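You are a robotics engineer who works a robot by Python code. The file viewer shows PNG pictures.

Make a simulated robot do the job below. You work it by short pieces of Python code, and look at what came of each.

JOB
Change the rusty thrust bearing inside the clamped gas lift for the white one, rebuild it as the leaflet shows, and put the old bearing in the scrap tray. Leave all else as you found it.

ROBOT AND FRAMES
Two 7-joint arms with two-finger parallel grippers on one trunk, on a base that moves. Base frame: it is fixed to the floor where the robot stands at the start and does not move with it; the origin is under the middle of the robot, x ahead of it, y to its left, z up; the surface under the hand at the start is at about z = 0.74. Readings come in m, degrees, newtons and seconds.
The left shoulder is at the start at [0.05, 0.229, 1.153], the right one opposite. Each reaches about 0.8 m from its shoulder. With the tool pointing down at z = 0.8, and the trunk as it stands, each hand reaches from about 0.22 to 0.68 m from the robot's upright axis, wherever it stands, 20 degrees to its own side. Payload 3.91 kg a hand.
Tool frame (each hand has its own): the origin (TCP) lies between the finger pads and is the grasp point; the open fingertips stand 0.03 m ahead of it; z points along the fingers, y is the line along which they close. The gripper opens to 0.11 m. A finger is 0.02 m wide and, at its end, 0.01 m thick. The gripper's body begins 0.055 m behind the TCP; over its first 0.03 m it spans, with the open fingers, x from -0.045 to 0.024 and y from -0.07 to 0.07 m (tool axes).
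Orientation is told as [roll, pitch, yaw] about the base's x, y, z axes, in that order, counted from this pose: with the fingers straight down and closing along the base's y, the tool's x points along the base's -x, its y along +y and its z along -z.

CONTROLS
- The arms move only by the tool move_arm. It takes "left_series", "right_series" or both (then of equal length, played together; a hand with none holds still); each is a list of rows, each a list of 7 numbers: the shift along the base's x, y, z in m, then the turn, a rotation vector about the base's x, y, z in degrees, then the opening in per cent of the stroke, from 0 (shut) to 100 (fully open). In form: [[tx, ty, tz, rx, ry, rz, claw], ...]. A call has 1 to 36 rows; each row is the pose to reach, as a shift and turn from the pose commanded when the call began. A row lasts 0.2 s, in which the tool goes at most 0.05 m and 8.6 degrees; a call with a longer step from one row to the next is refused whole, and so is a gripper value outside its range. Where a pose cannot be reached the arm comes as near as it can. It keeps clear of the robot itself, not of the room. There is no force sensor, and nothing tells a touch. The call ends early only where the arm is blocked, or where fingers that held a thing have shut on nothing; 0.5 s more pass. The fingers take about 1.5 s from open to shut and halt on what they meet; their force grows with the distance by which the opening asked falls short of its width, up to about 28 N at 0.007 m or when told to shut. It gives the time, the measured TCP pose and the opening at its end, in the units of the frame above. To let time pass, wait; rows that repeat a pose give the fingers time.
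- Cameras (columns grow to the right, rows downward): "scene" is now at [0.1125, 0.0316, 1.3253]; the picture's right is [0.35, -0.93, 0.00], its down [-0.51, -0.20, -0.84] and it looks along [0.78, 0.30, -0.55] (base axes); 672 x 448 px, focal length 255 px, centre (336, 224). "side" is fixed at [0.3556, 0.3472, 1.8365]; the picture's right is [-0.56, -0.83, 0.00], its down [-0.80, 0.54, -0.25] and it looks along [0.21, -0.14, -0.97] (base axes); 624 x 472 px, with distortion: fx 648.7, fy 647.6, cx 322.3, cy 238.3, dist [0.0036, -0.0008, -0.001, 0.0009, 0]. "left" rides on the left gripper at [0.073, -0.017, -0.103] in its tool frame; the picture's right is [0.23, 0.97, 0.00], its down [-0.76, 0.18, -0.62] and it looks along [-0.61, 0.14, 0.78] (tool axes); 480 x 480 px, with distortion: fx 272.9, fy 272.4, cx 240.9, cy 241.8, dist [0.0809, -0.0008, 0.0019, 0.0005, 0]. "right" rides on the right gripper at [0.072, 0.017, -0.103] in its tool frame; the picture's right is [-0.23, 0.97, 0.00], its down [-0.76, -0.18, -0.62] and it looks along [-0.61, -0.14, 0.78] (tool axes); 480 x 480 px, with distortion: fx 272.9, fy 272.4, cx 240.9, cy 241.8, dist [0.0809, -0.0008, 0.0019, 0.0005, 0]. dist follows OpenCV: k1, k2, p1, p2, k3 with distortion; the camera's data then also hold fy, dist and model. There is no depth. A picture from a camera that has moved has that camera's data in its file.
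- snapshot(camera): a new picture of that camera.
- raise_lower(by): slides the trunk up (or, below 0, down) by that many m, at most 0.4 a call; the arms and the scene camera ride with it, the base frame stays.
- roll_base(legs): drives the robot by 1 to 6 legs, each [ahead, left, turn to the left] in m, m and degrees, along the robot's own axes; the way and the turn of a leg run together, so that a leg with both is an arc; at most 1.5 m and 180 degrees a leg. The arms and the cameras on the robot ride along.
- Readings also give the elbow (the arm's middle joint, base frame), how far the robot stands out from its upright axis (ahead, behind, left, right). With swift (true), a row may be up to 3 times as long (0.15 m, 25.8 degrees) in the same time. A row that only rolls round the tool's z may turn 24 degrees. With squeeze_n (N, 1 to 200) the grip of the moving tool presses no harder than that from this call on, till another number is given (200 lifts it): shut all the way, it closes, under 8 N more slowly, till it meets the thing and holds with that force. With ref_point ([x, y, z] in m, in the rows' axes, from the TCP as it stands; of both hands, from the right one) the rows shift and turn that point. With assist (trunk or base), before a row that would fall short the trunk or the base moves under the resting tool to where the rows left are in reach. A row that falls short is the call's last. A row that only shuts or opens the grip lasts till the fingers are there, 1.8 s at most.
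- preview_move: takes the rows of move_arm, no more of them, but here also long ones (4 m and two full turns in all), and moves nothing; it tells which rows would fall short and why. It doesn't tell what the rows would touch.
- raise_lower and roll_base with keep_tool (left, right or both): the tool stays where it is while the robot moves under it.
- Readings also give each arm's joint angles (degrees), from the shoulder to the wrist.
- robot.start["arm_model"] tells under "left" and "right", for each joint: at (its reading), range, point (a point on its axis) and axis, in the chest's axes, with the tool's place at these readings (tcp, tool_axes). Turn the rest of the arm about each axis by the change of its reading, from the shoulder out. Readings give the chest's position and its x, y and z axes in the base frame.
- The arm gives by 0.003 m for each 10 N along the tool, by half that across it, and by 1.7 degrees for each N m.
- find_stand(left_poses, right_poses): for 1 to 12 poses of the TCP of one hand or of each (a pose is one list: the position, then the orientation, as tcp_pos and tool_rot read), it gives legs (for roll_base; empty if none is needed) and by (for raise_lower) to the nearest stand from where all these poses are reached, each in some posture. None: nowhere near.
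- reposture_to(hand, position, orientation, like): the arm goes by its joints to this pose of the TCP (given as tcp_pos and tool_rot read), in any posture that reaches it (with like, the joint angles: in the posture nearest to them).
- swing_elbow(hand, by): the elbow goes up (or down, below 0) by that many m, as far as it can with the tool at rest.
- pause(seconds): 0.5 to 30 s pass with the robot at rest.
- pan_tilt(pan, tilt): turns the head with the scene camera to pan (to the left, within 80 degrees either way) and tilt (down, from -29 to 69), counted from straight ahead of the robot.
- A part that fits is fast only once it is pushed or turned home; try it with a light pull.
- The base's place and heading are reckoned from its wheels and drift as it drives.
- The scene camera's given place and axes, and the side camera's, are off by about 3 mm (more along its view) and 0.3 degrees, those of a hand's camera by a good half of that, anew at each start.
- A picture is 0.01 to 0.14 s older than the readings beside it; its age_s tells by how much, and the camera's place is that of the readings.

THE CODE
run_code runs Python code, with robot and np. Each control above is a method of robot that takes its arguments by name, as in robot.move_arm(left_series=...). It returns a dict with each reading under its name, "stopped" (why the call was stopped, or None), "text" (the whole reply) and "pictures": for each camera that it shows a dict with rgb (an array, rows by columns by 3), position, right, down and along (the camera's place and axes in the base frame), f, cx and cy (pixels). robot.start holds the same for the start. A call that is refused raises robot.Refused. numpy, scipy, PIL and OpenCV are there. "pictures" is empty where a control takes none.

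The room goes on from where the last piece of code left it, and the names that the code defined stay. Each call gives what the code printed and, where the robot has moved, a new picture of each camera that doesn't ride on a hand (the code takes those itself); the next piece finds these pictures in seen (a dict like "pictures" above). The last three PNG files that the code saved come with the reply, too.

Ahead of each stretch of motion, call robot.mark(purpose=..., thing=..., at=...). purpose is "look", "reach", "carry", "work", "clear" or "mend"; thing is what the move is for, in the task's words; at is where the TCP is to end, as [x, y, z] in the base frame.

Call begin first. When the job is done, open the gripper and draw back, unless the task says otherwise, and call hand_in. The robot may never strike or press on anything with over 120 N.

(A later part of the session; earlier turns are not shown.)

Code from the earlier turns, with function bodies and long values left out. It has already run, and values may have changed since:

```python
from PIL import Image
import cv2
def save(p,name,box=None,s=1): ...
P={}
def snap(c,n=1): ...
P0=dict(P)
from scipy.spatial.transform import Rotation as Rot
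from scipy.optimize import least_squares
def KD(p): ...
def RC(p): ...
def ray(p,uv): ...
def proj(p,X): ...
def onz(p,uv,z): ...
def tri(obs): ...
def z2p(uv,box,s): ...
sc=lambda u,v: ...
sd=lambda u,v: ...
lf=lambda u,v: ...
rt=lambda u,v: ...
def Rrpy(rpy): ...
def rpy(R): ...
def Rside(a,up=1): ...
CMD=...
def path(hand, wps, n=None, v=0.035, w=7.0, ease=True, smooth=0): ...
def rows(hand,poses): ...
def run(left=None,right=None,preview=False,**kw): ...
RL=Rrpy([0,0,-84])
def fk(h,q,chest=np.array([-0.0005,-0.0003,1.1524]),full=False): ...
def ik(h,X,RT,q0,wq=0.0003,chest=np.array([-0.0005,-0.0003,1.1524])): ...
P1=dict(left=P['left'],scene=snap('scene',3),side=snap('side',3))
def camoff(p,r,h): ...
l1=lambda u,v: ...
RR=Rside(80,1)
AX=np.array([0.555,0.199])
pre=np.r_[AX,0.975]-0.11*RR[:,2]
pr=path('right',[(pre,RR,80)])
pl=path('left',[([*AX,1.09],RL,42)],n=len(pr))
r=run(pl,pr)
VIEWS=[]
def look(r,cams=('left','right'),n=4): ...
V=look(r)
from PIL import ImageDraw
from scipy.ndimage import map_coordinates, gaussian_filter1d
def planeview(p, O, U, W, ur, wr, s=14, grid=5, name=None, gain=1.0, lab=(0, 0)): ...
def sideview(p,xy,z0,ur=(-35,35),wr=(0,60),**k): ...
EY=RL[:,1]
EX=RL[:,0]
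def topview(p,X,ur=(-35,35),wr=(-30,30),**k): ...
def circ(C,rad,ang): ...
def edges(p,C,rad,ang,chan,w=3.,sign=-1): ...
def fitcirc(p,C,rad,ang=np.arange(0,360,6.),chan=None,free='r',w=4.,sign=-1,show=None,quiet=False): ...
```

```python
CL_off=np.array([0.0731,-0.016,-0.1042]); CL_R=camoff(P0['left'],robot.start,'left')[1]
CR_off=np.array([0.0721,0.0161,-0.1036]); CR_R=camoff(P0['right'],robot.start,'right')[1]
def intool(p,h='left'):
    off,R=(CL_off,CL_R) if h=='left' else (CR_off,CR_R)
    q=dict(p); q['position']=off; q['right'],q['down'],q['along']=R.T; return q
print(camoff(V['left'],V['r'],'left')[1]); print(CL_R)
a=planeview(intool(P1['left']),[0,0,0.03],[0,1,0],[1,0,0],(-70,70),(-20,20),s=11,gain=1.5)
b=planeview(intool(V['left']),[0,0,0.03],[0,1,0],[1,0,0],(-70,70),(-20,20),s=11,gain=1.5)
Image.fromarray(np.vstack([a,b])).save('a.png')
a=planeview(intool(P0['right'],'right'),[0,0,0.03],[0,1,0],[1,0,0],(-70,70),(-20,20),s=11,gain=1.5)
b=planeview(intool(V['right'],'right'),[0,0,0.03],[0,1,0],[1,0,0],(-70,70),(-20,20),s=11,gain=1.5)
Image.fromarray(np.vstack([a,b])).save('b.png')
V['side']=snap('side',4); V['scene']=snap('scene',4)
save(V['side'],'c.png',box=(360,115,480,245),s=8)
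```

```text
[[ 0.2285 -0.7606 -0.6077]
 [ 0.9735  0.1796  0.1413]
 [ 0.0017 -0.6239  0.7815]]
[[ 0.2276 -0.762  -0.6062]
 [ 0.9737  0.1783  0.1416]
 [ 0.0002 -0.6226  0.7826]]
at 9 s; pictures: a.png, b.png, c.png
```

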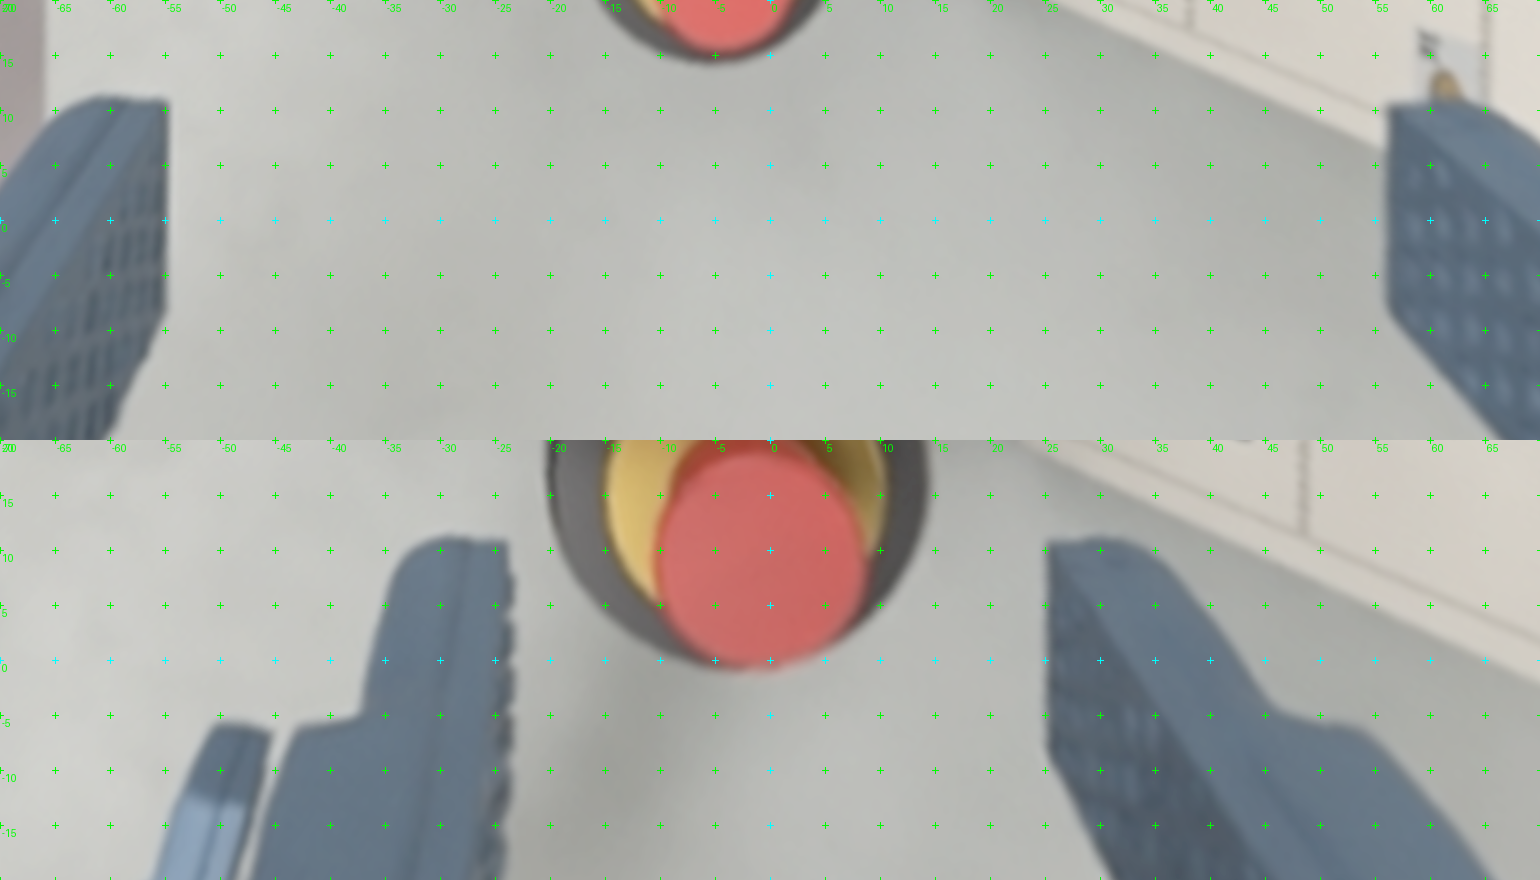

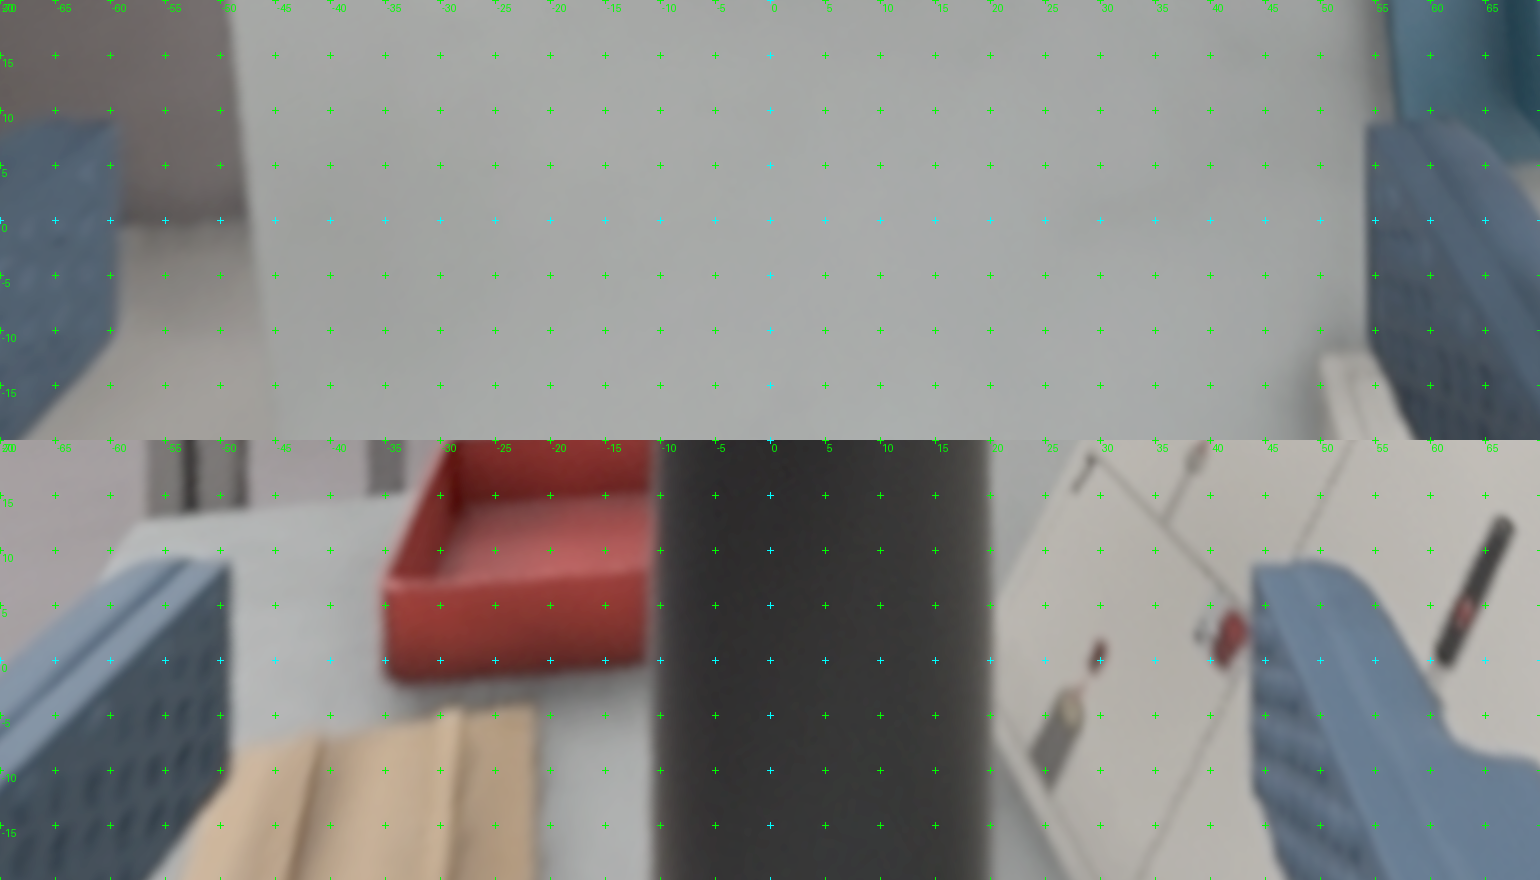

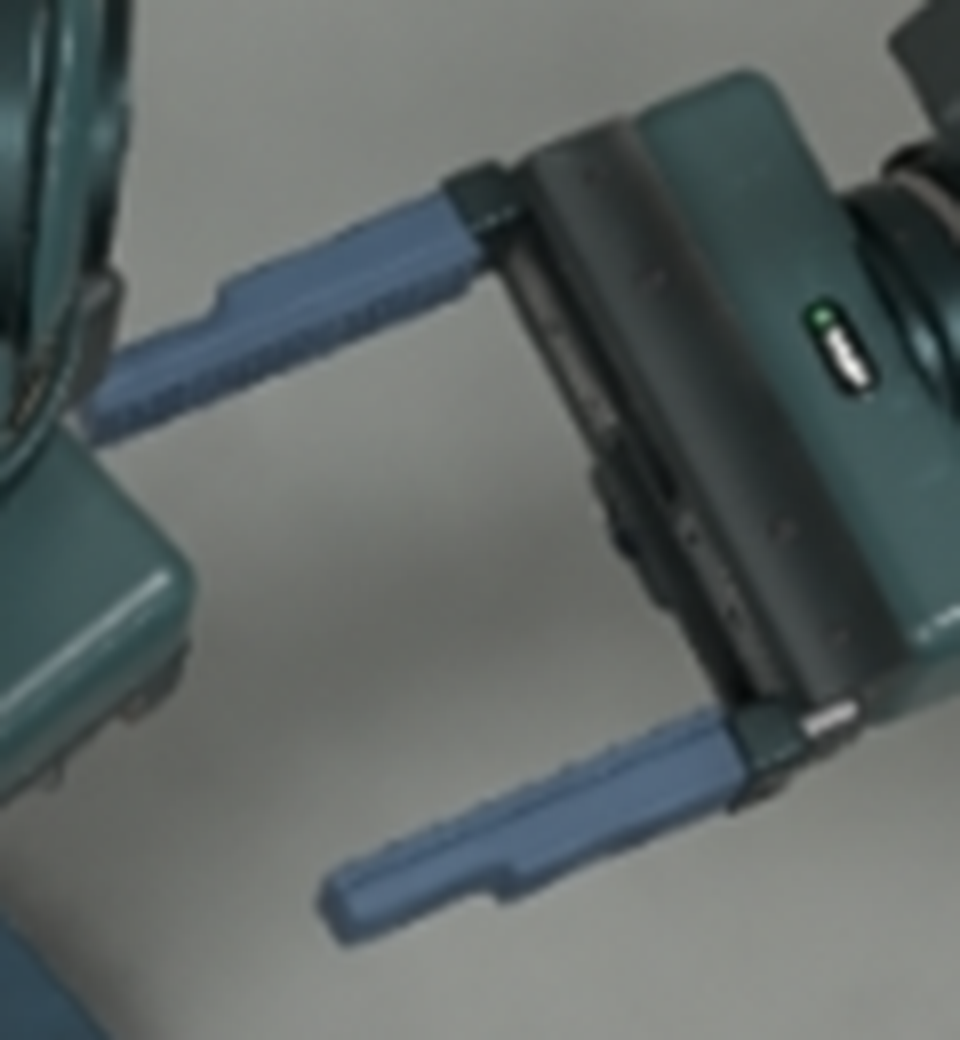

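```python
CL_raw=CL_off.copy(); CR_raw=CR_off.copy()
dL=np.array([-0.0013,-0.0007,0.0]); dR=np.array([-0.0002,0.00215,0.0028])
CL_off=CL_raw+dL; CR_off=CR_raw+dR
def corr(p,h):
    Rt=RC(p)@(CL_R if h=='left' else CR_R).T; q=dict(p); q['position']=p['position']+Rt@(dL if h=='left' else dR); return q
def atcmd(V,h):
    # camera placed as if the tool were exactly at the commanded pose
    pc,Rc,_=V['cmd'][h]; off,R=(CL_off,CL_R) if h=='left' else (CR_off,CR_R)
    q=dict(V[h]); q['position']=pc+Rc@off; q['right'],q['down'],q['along']=(Rc@R).T; return q
pl_=atcmd(V,'left')
for ch,sg in (([1,-1,0],-1),([1,0,0],-1),([.3,.6,.1],-1)):
    fitcirc(pl_,[0.555,0.2,1.0445],0.011,ang=np.r_[np.arange(200,345,5.),np.arange(70,125,3.)],chan=ch,sign=sg,free='z',w=2,show='a.png')
fitcirc(pl_,[0.555,0.2,1.028],0.016,ang=np.arange(-20,215,5.),chan=[.3,.6,.1],free='z',show='b.png')
sideview(corr(V['right'],'right'),[0.5545,0.2],1.0,name='c.png',gain=1.5)
```

```text
circle [ 552.25  207.57 1059.28] dia 22.0 rms 0.342
  circle [ 555.56  196.81 1038.6 ] dia 22.0 rms 0.291
  circle [ 555.81  196.03 1036.71] dia 22.0 rms 0.509
  circle [ 555.73  198.31 1025.1 ] dia 32.0 rms 0.129
at 9 s; pictures: a.png, b.png, c.png
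```

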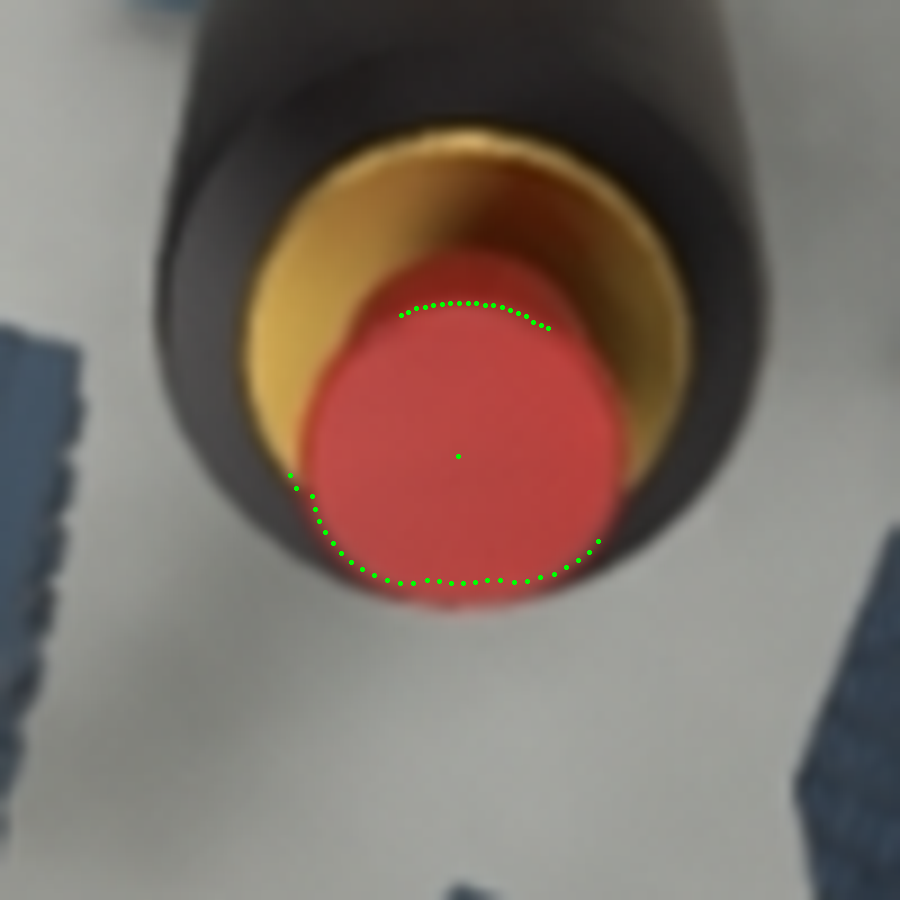

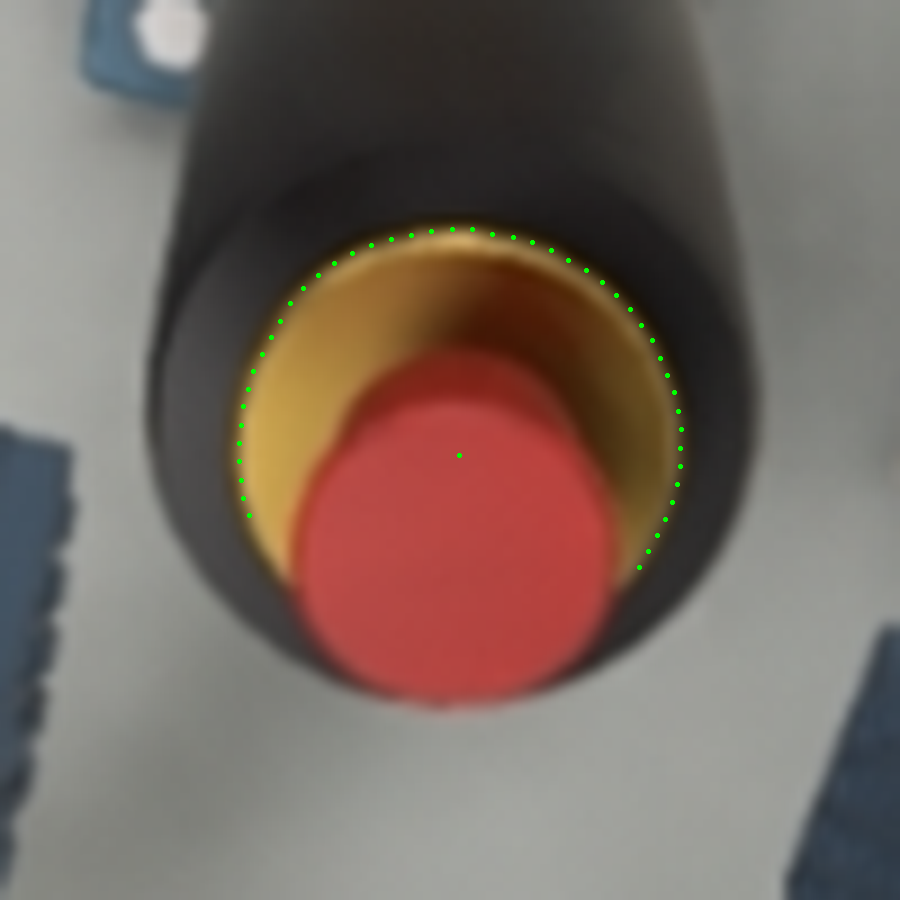

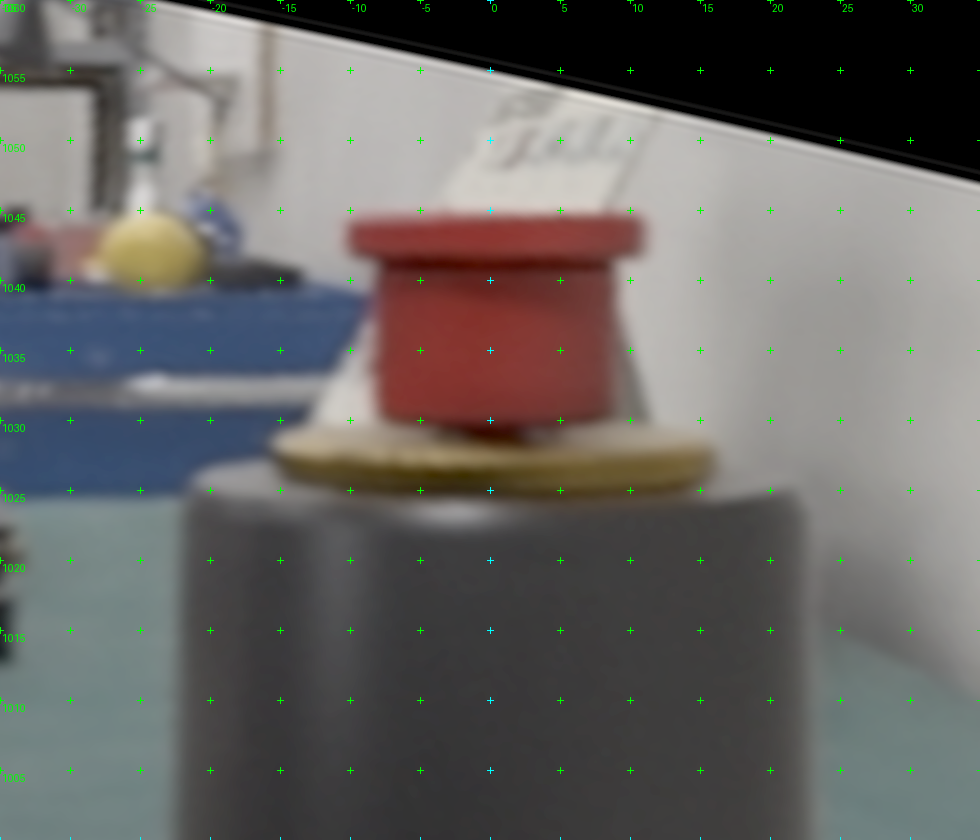

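```python
robot.mark(purpose="reach",thing="red cap",at=[0.555,0.1993,1.064])
r=run(path('left',[([0.555,0.1993,1.064],RL,32)],n=3))
V=look(r)
topview(atcmd(V,'left'),[0.555,0.1993,1.0445],name='a.png')
sideview(corr(V['right'],'right'),[0.555,0.2],1.0,name='b.png',gain=1.5)
```

```text
left cmd [0.555  0.1993 1.064 ] read [0.5555, 0.1996, 1.0645] [-0.1, 0.1, -84.1] open 0.035 q [107.5, 31.7, -100.7, 72.4, 104.6, -93.3, -44.3]
t 10.4 stopped None chest [0.0001, 0.0007, 1.1528] base [-0.001, 0.0001, -0.1]
left cam-read [ 0.0719 -0.0172 -0.1039] cam-cmd [ 0.072  -0.0164 -0.1046] fk [0.5549 0.1994 1.0636] [ -0.09  -0.01 -84.03]
right cam-read [ 0.073   0.0169 -0.1025] cam-cmd [ 0.0713  0.0164 -0.1028] fk [0.5352 0.0912 0.9737] [121.93  89.84  22.19]
view 1
at 10 s; pictures: scene, side, a.png, b.png
```

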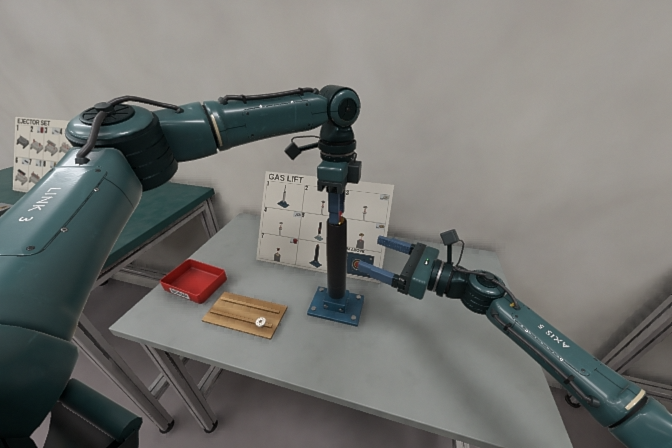

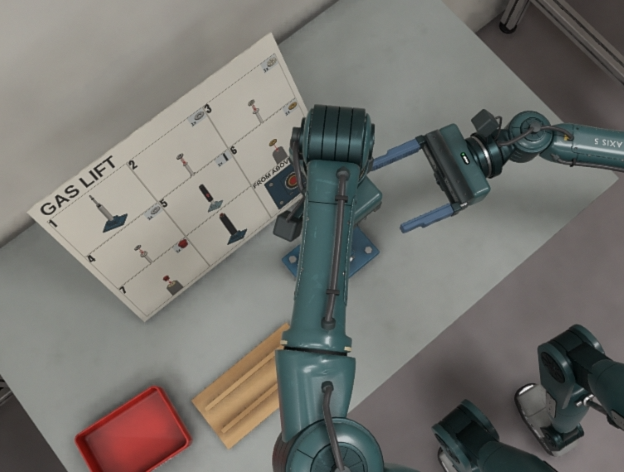

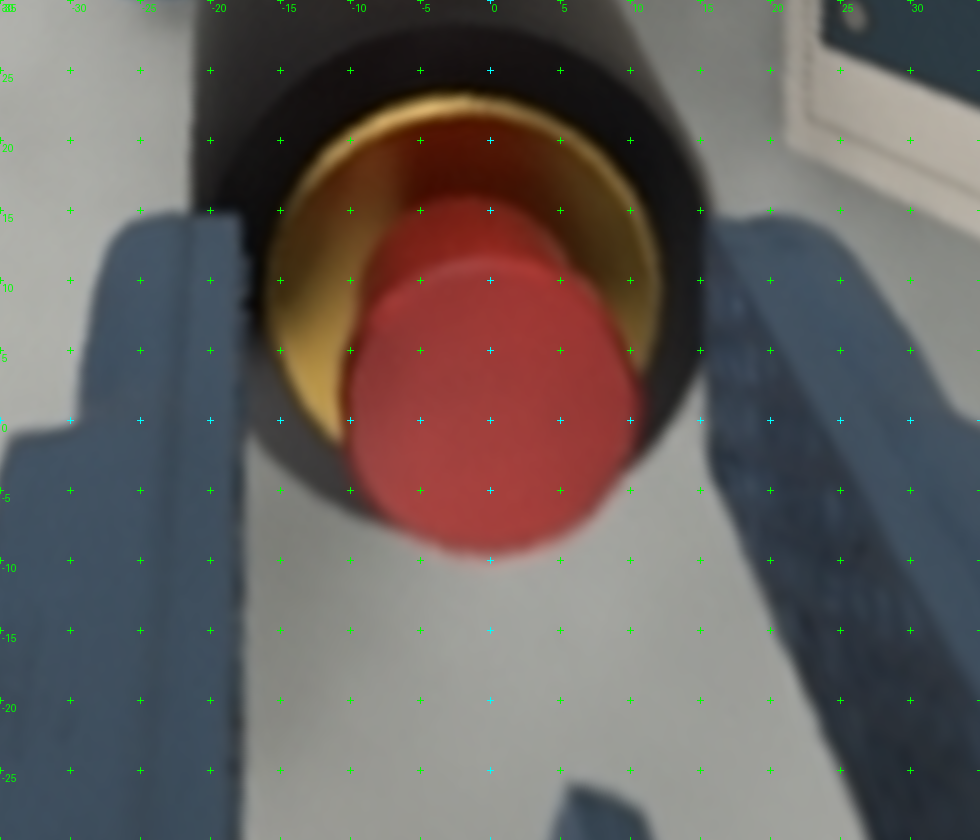

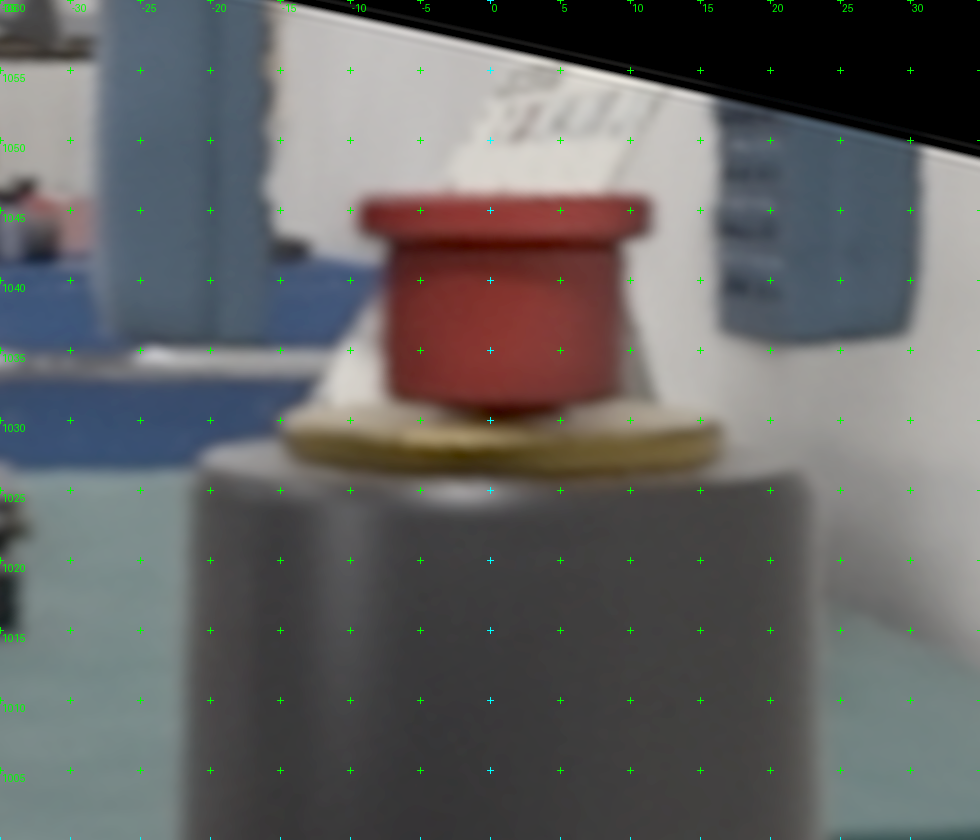

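```python
def grip(hand,c,**kw):
    ps=[[CMD[hand][0],CMD[hand][1],c]]
    return run(**{hand:ps},**kw)
def reg(a,b,box):
    g=lambda p:cv2.cvtColor(p['rgb'],cv2.COLOR_RGB2GRAY)[box[1]:box[3],box[0]:box[2]].astype(np.float32)
    W=np.eye(2,3,dtype=np.float32); cc,W=cv2.findTransformECC(g(a),g(b),W,cv2.MOTION_TRANSLATION); return W[:,2],round(cc,3)
print('right cam shift px',reg(VIEWS[0]['right'],VIEWS[1]['right'],(180,50,270,90)))
robot.mark(purpose="work",thing="red cap: pull it off the rod",at=[0.555,0.1993,1.086])
r=grip('left',0,squeeze_n=200); Vcap=look(r)
r=run(path('left',[([0.555,0.1993,1.086],)],n=7)); V=look(r)
A2=[0.555,0.2002]
def pair(V,z,name,z0=1.0,xy=None,g=1.):
    xy=A2 if xy is None else xy
    a=topview(atcmd(V,'left'),[*xy,z],ur=(-30,30),s=13,gain=g); b=sideview(atcmd(V,'right'),xy,z0,ur=(-30,30),s=13,gain=1.5)
    Image.fromarray(np.hstack([a,b])).save(name)
pair(Vcap,1.0443,'a.png'); pair(V,1.040,'b.png')
```

```text
right cam shift px (array([0.5379, 0.1311], dtype=float32), 0.989)
left cmd [0.555  0.1993 1.064 ] read [0.5556, 0.1994, 1.0645] [-0.1, 0.1, -84.1] open 0.0207 q [107.5, 31.7, -100.7, 72.3, 104.6, -93.3, -44.3]
t 11.2 stopped None chest [0.0002, 0.0007, 1.1528] base [-0.001, 0.0001, -0.1]
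left cam-read [ 0.0718 -0.0172 -0.1039] cam-cmd [ 0.0717 -0.0163 -0.1046] fk [0.5553 0.1998 1.0638] [ -0.08  -0.03 -83.93]
right cam-read [ 0.0729  0.0169 -0.1024] cam-cmd [ 0.0713  0.0164 -0.1027] fk [0.5353 0.0912 0.9737] [121.93  89.84  22.19]
view 2
left cmd [0.555  0.1993 1.086 ] read [0.5559, 0.2005, 1.0861] [-0.1, 0.0, -84.1] open 0.0207 q [109.1, 31.2, -99.5, 70.6, 105.3, -95.9, -45.1]
t 12.9 stopped None chest [0.0002, 0.0007, 1.1528] base [-0.001, 0.0001, -0.1]
left cam-read [ 0.0732 -0.0181 -0.1049] cam-cmd [ 0.0744 -0.0167 -0.105 ] fk [0.5555 0.2012 1.086 ] [ -0.06  -0.12 -83.95]
right cam-read [ 0.0729  0.0171 -0.1024] cam-cmd [ 0.0712  0.0164 -0.1027] fk [0.5353 0.0912 0.9737] [121.93  89.84  22.19]
view 3
at 13 s; pictures: scene, side, a.png, b.png
```

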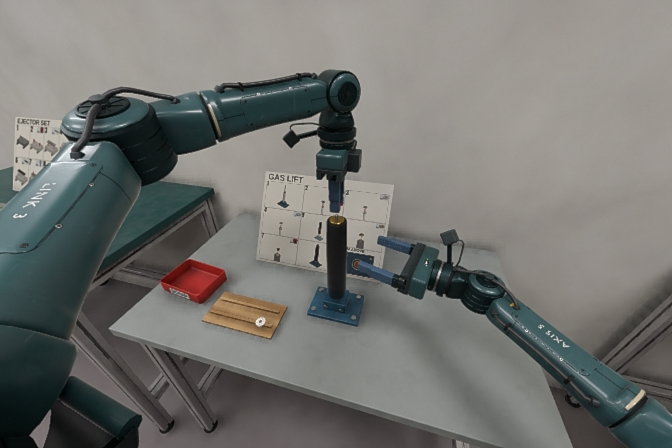

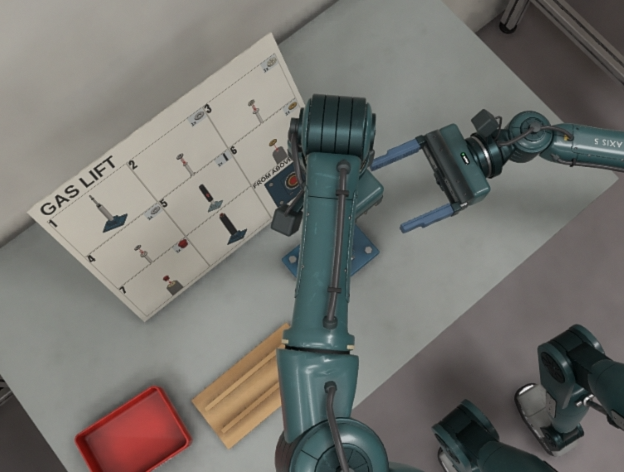

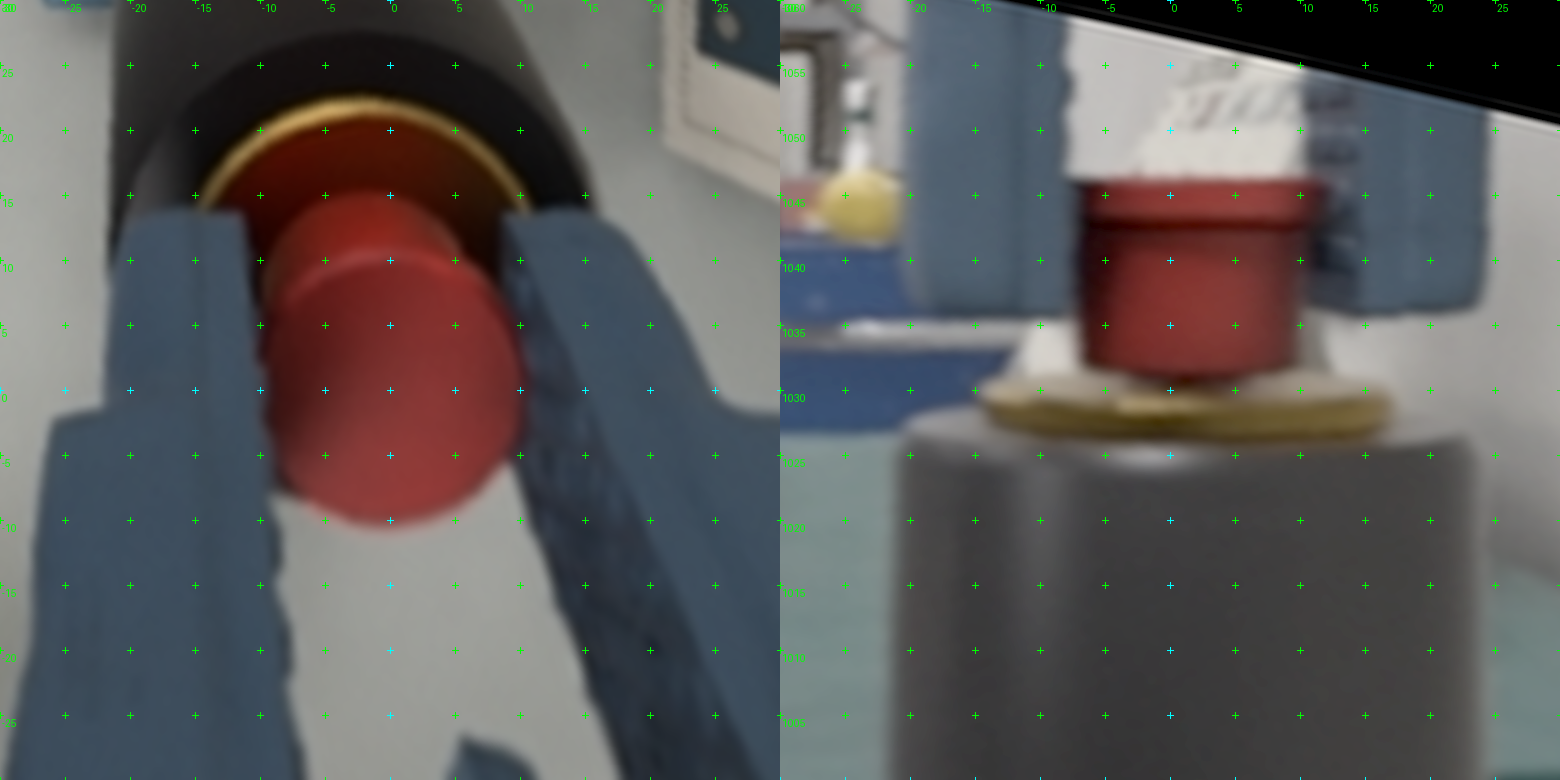

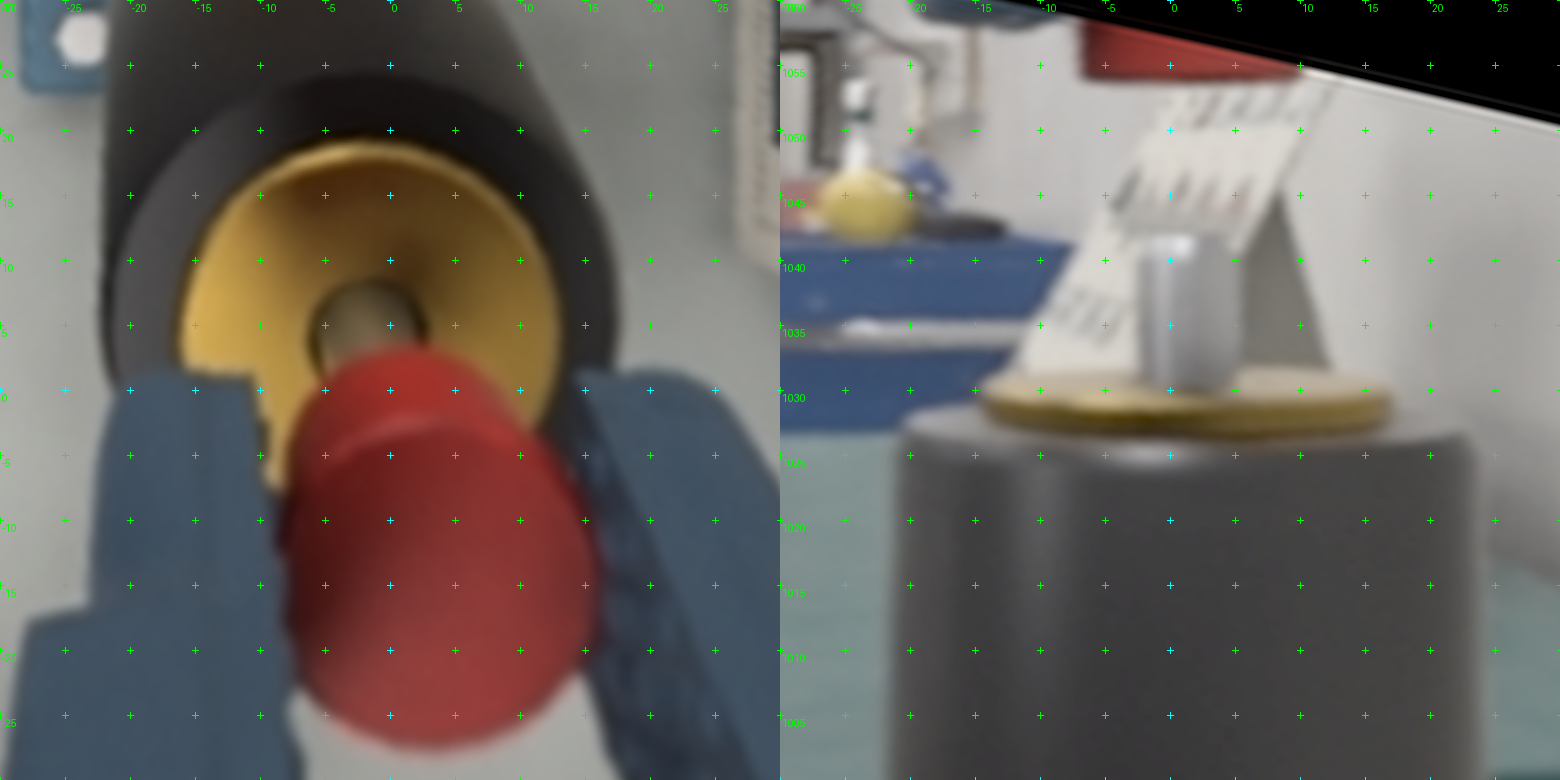

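```python
from math import comb
def curve(hand,ctrl,R=None,claw=None,v=0.04,n=None):
    p0,R0_,c0=CMD[hand]; Cp=np.array([p0]+[np.array(c,float) for c in ctrl]); m=len(Cp)-1
    t=np.linspace(0,1,400); B=sum(comb(m,i)*((1-t)**(m-i)*t**i)[:,None]*Cp[i] for i in range(m+1))
    s=np.r_[0,np.cumsum(np.linalg.norm(np.diff(B,axis=0),axis=1))]
    if n is None: n=int(np.ceil(s[-1]/v+1.9))
    w=np.ones(n)
    if n>=5: w[0]=0.35;w[1]=0.75;w[-2]=0.7;w[-1]=0.3
    elif n>=3: w[0]=w[-1]=0.5
    u=np.cumsum(w)/w.sum(); R=R0_ if R is None else R; claw=c0 if claw is None else claw
    rv=Rot.from_matrix(R@R0_.T).as_rotvec()
    return [[np.array([np.interp(x*s[-1],s,B[:,k]) for k in range(3)]),Rot.from_rotvec(rv*x).as_matrix()@R0_,c0+(claw-c0)*x] for x in u]
CAPXY=np.array([0.54,0.37])
ps=curve('left',[[0.55,0.33,1.12],[*CAPXY,1.05],[*CAPXY,0.80]])
print(np.array([p[0] for p in ps]))
pv=run(ps,preview=True)
if 'every row' in pv['text']:
    robot.mark(purpose="carry",thing="red cap, to the table beside the board",at=[*CAPXY,0.775])
    r=run(ps); V=look(r,('left','right','scene','side'))
    save(V['left'],'left.png',s=2); save(V['right'],'right.png',s=2)
```

```text
[[0.5545 0.2118 1.089 ]
 [0.5532 0.2388 1.0933]
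 [0.551  0.2752 1.0921]
 [0.5483 0.3086 1.078 ]
 [0.5457 0.3328 1.051 ]
 [0.5438 0.3478 1.0177]
 [0.5424 0.3571 0.9823]
 [0.5414 0.3629 0.9462]
 [0.5408 0.3665 0.9098]
 [0.5403 0.3686 0.8732]
 [0.5401 0.3697 0.8366]
 [0.54   0.37   0.811 ]
 [0.54   0.37   0.8   ]]
every row is in reach
left cmd [0.54 0.37 0.8 ] read [0.5404, 0.3683, 0.8005] [-0.1, 0.1, -84.1] open 0.0207 q [82.0, 46.0, -109.0, 65.3, 95.5, -65.2, -65.0]
t 15.9 stopped None chest [0.0002, 0.0007, 1.1531] base [-0.001, 0.0001, -0.1]
left cam-read [ 0.0726 -0.018  -0.1024] cam-cmd [ 0.0707 -0.0175 -0.1031] fk [0.5407 0.3691 0.8007] [ -0.01  -0.04 -84.03]
right cam-read [ 0.0729  0.0171 -0.1025] cam-cmd [ 0.0712  0.0165 -0.1029] fk [0.535  0.0912 0.9731] [150.18  89.92  50.44]
view 4
at 16 s; pictures: scene, side, left.png, right.png
```

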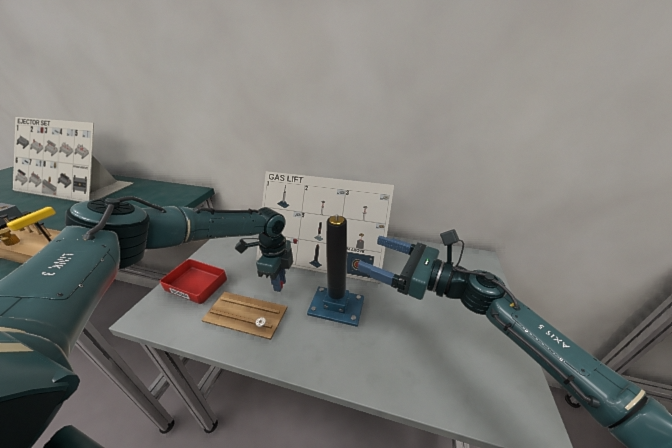

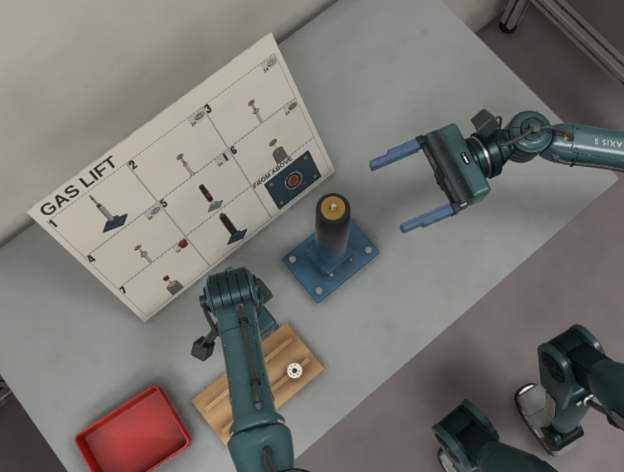

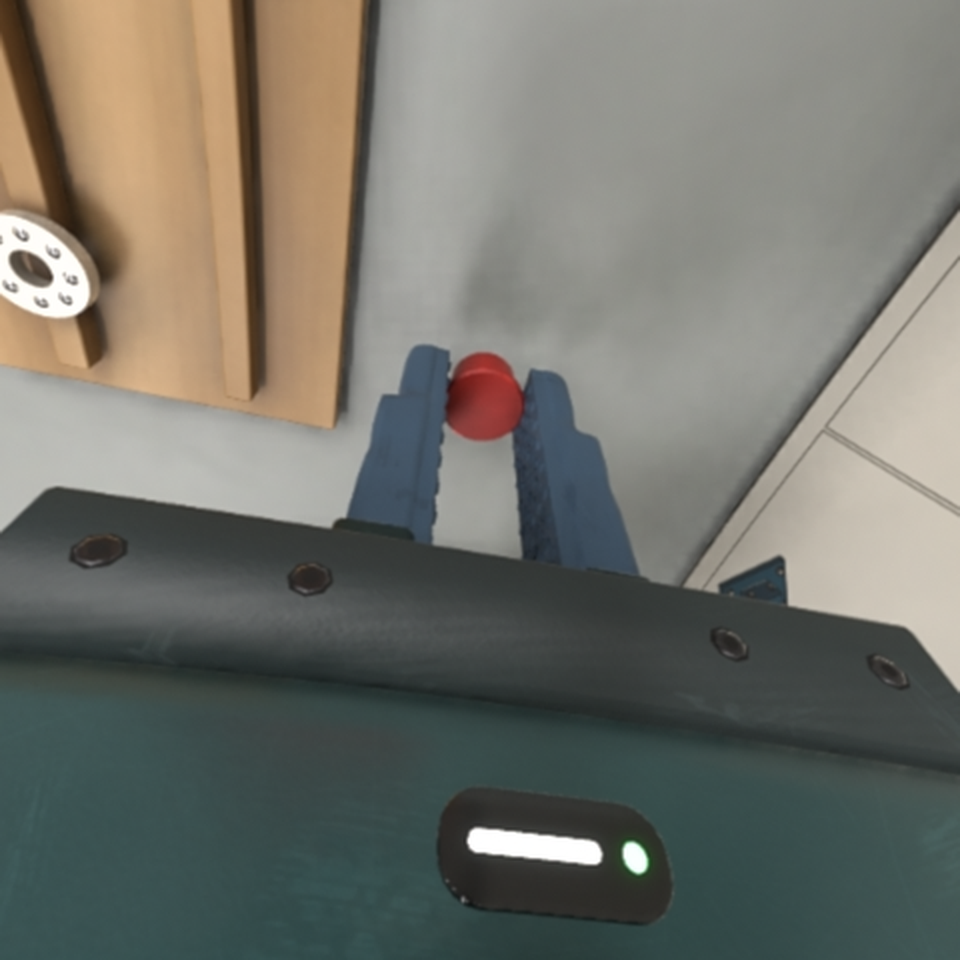

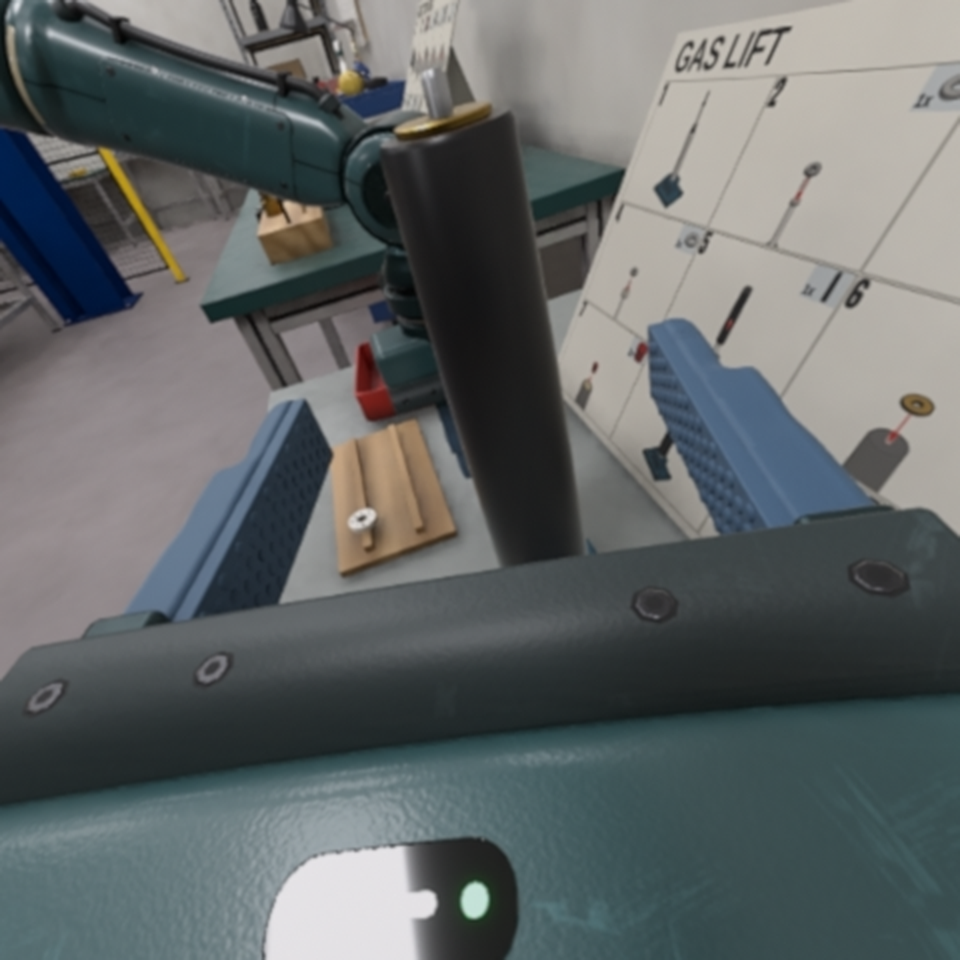

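```python
V4=V
L4=corr(V['left'],'left'); R4=corr(V['right'],'right'); L0=corr(P0['left'],'left')
h=lambda u,v:z2p((u,v),(0,0),2)
l0=lambda u,v:(L0,z2p((u,v),(0,30),4.5))
print('bearing top',tri([(L4,h(31,269)),(R4,h(362,519)),l0(1005,207)]))
print('board corner',tri([(L4,h(333,429)),(R4,h(457,532)),l0(893,398)]))
print('far rail end',tri([(L4,h(240,399)),(R4,h(420.5,526)),l0(920,328)]))
print('near rail end',tri([(L4,h(76,366)),(R4,h(369,544)),l0(924,192)]))
save(V['left'],'a.png',box=(0,70,200,230),s=7)
save(V['right'],'b.png',box=(155,200,255,300),s=10)
topview(L4,[0.46,0.365,0.755],ur=(-60,60),wr=(-50,80),s=9,name='c.png')
```

```text
bearing top (array([0.4268, 0.3575, 0.7638]), [array([-2.6,  2.1]), array([-0.1,  0.9]), array([1.1, 1.2])])
board corner (array([0.5011, 0.3252, 0.7485]), [array([1. , 2.1]), array([-0.8,  0.8]), array([0.9, 0.6])])
far rail end (array([0.4733, 0.3334, 0.758 ]), [array([-0.6,  2. ]), array([-0.9,  1.3]), array([1.1, 1.7])])
near rail end (array([0.4304, 0.3292, 0.7585]), [array([-1.9,  2.2]), array([-0.5,  1.2]), array([1.3, 1.7])])
at 16 s; pictures: a.png, b.png, c.png
```

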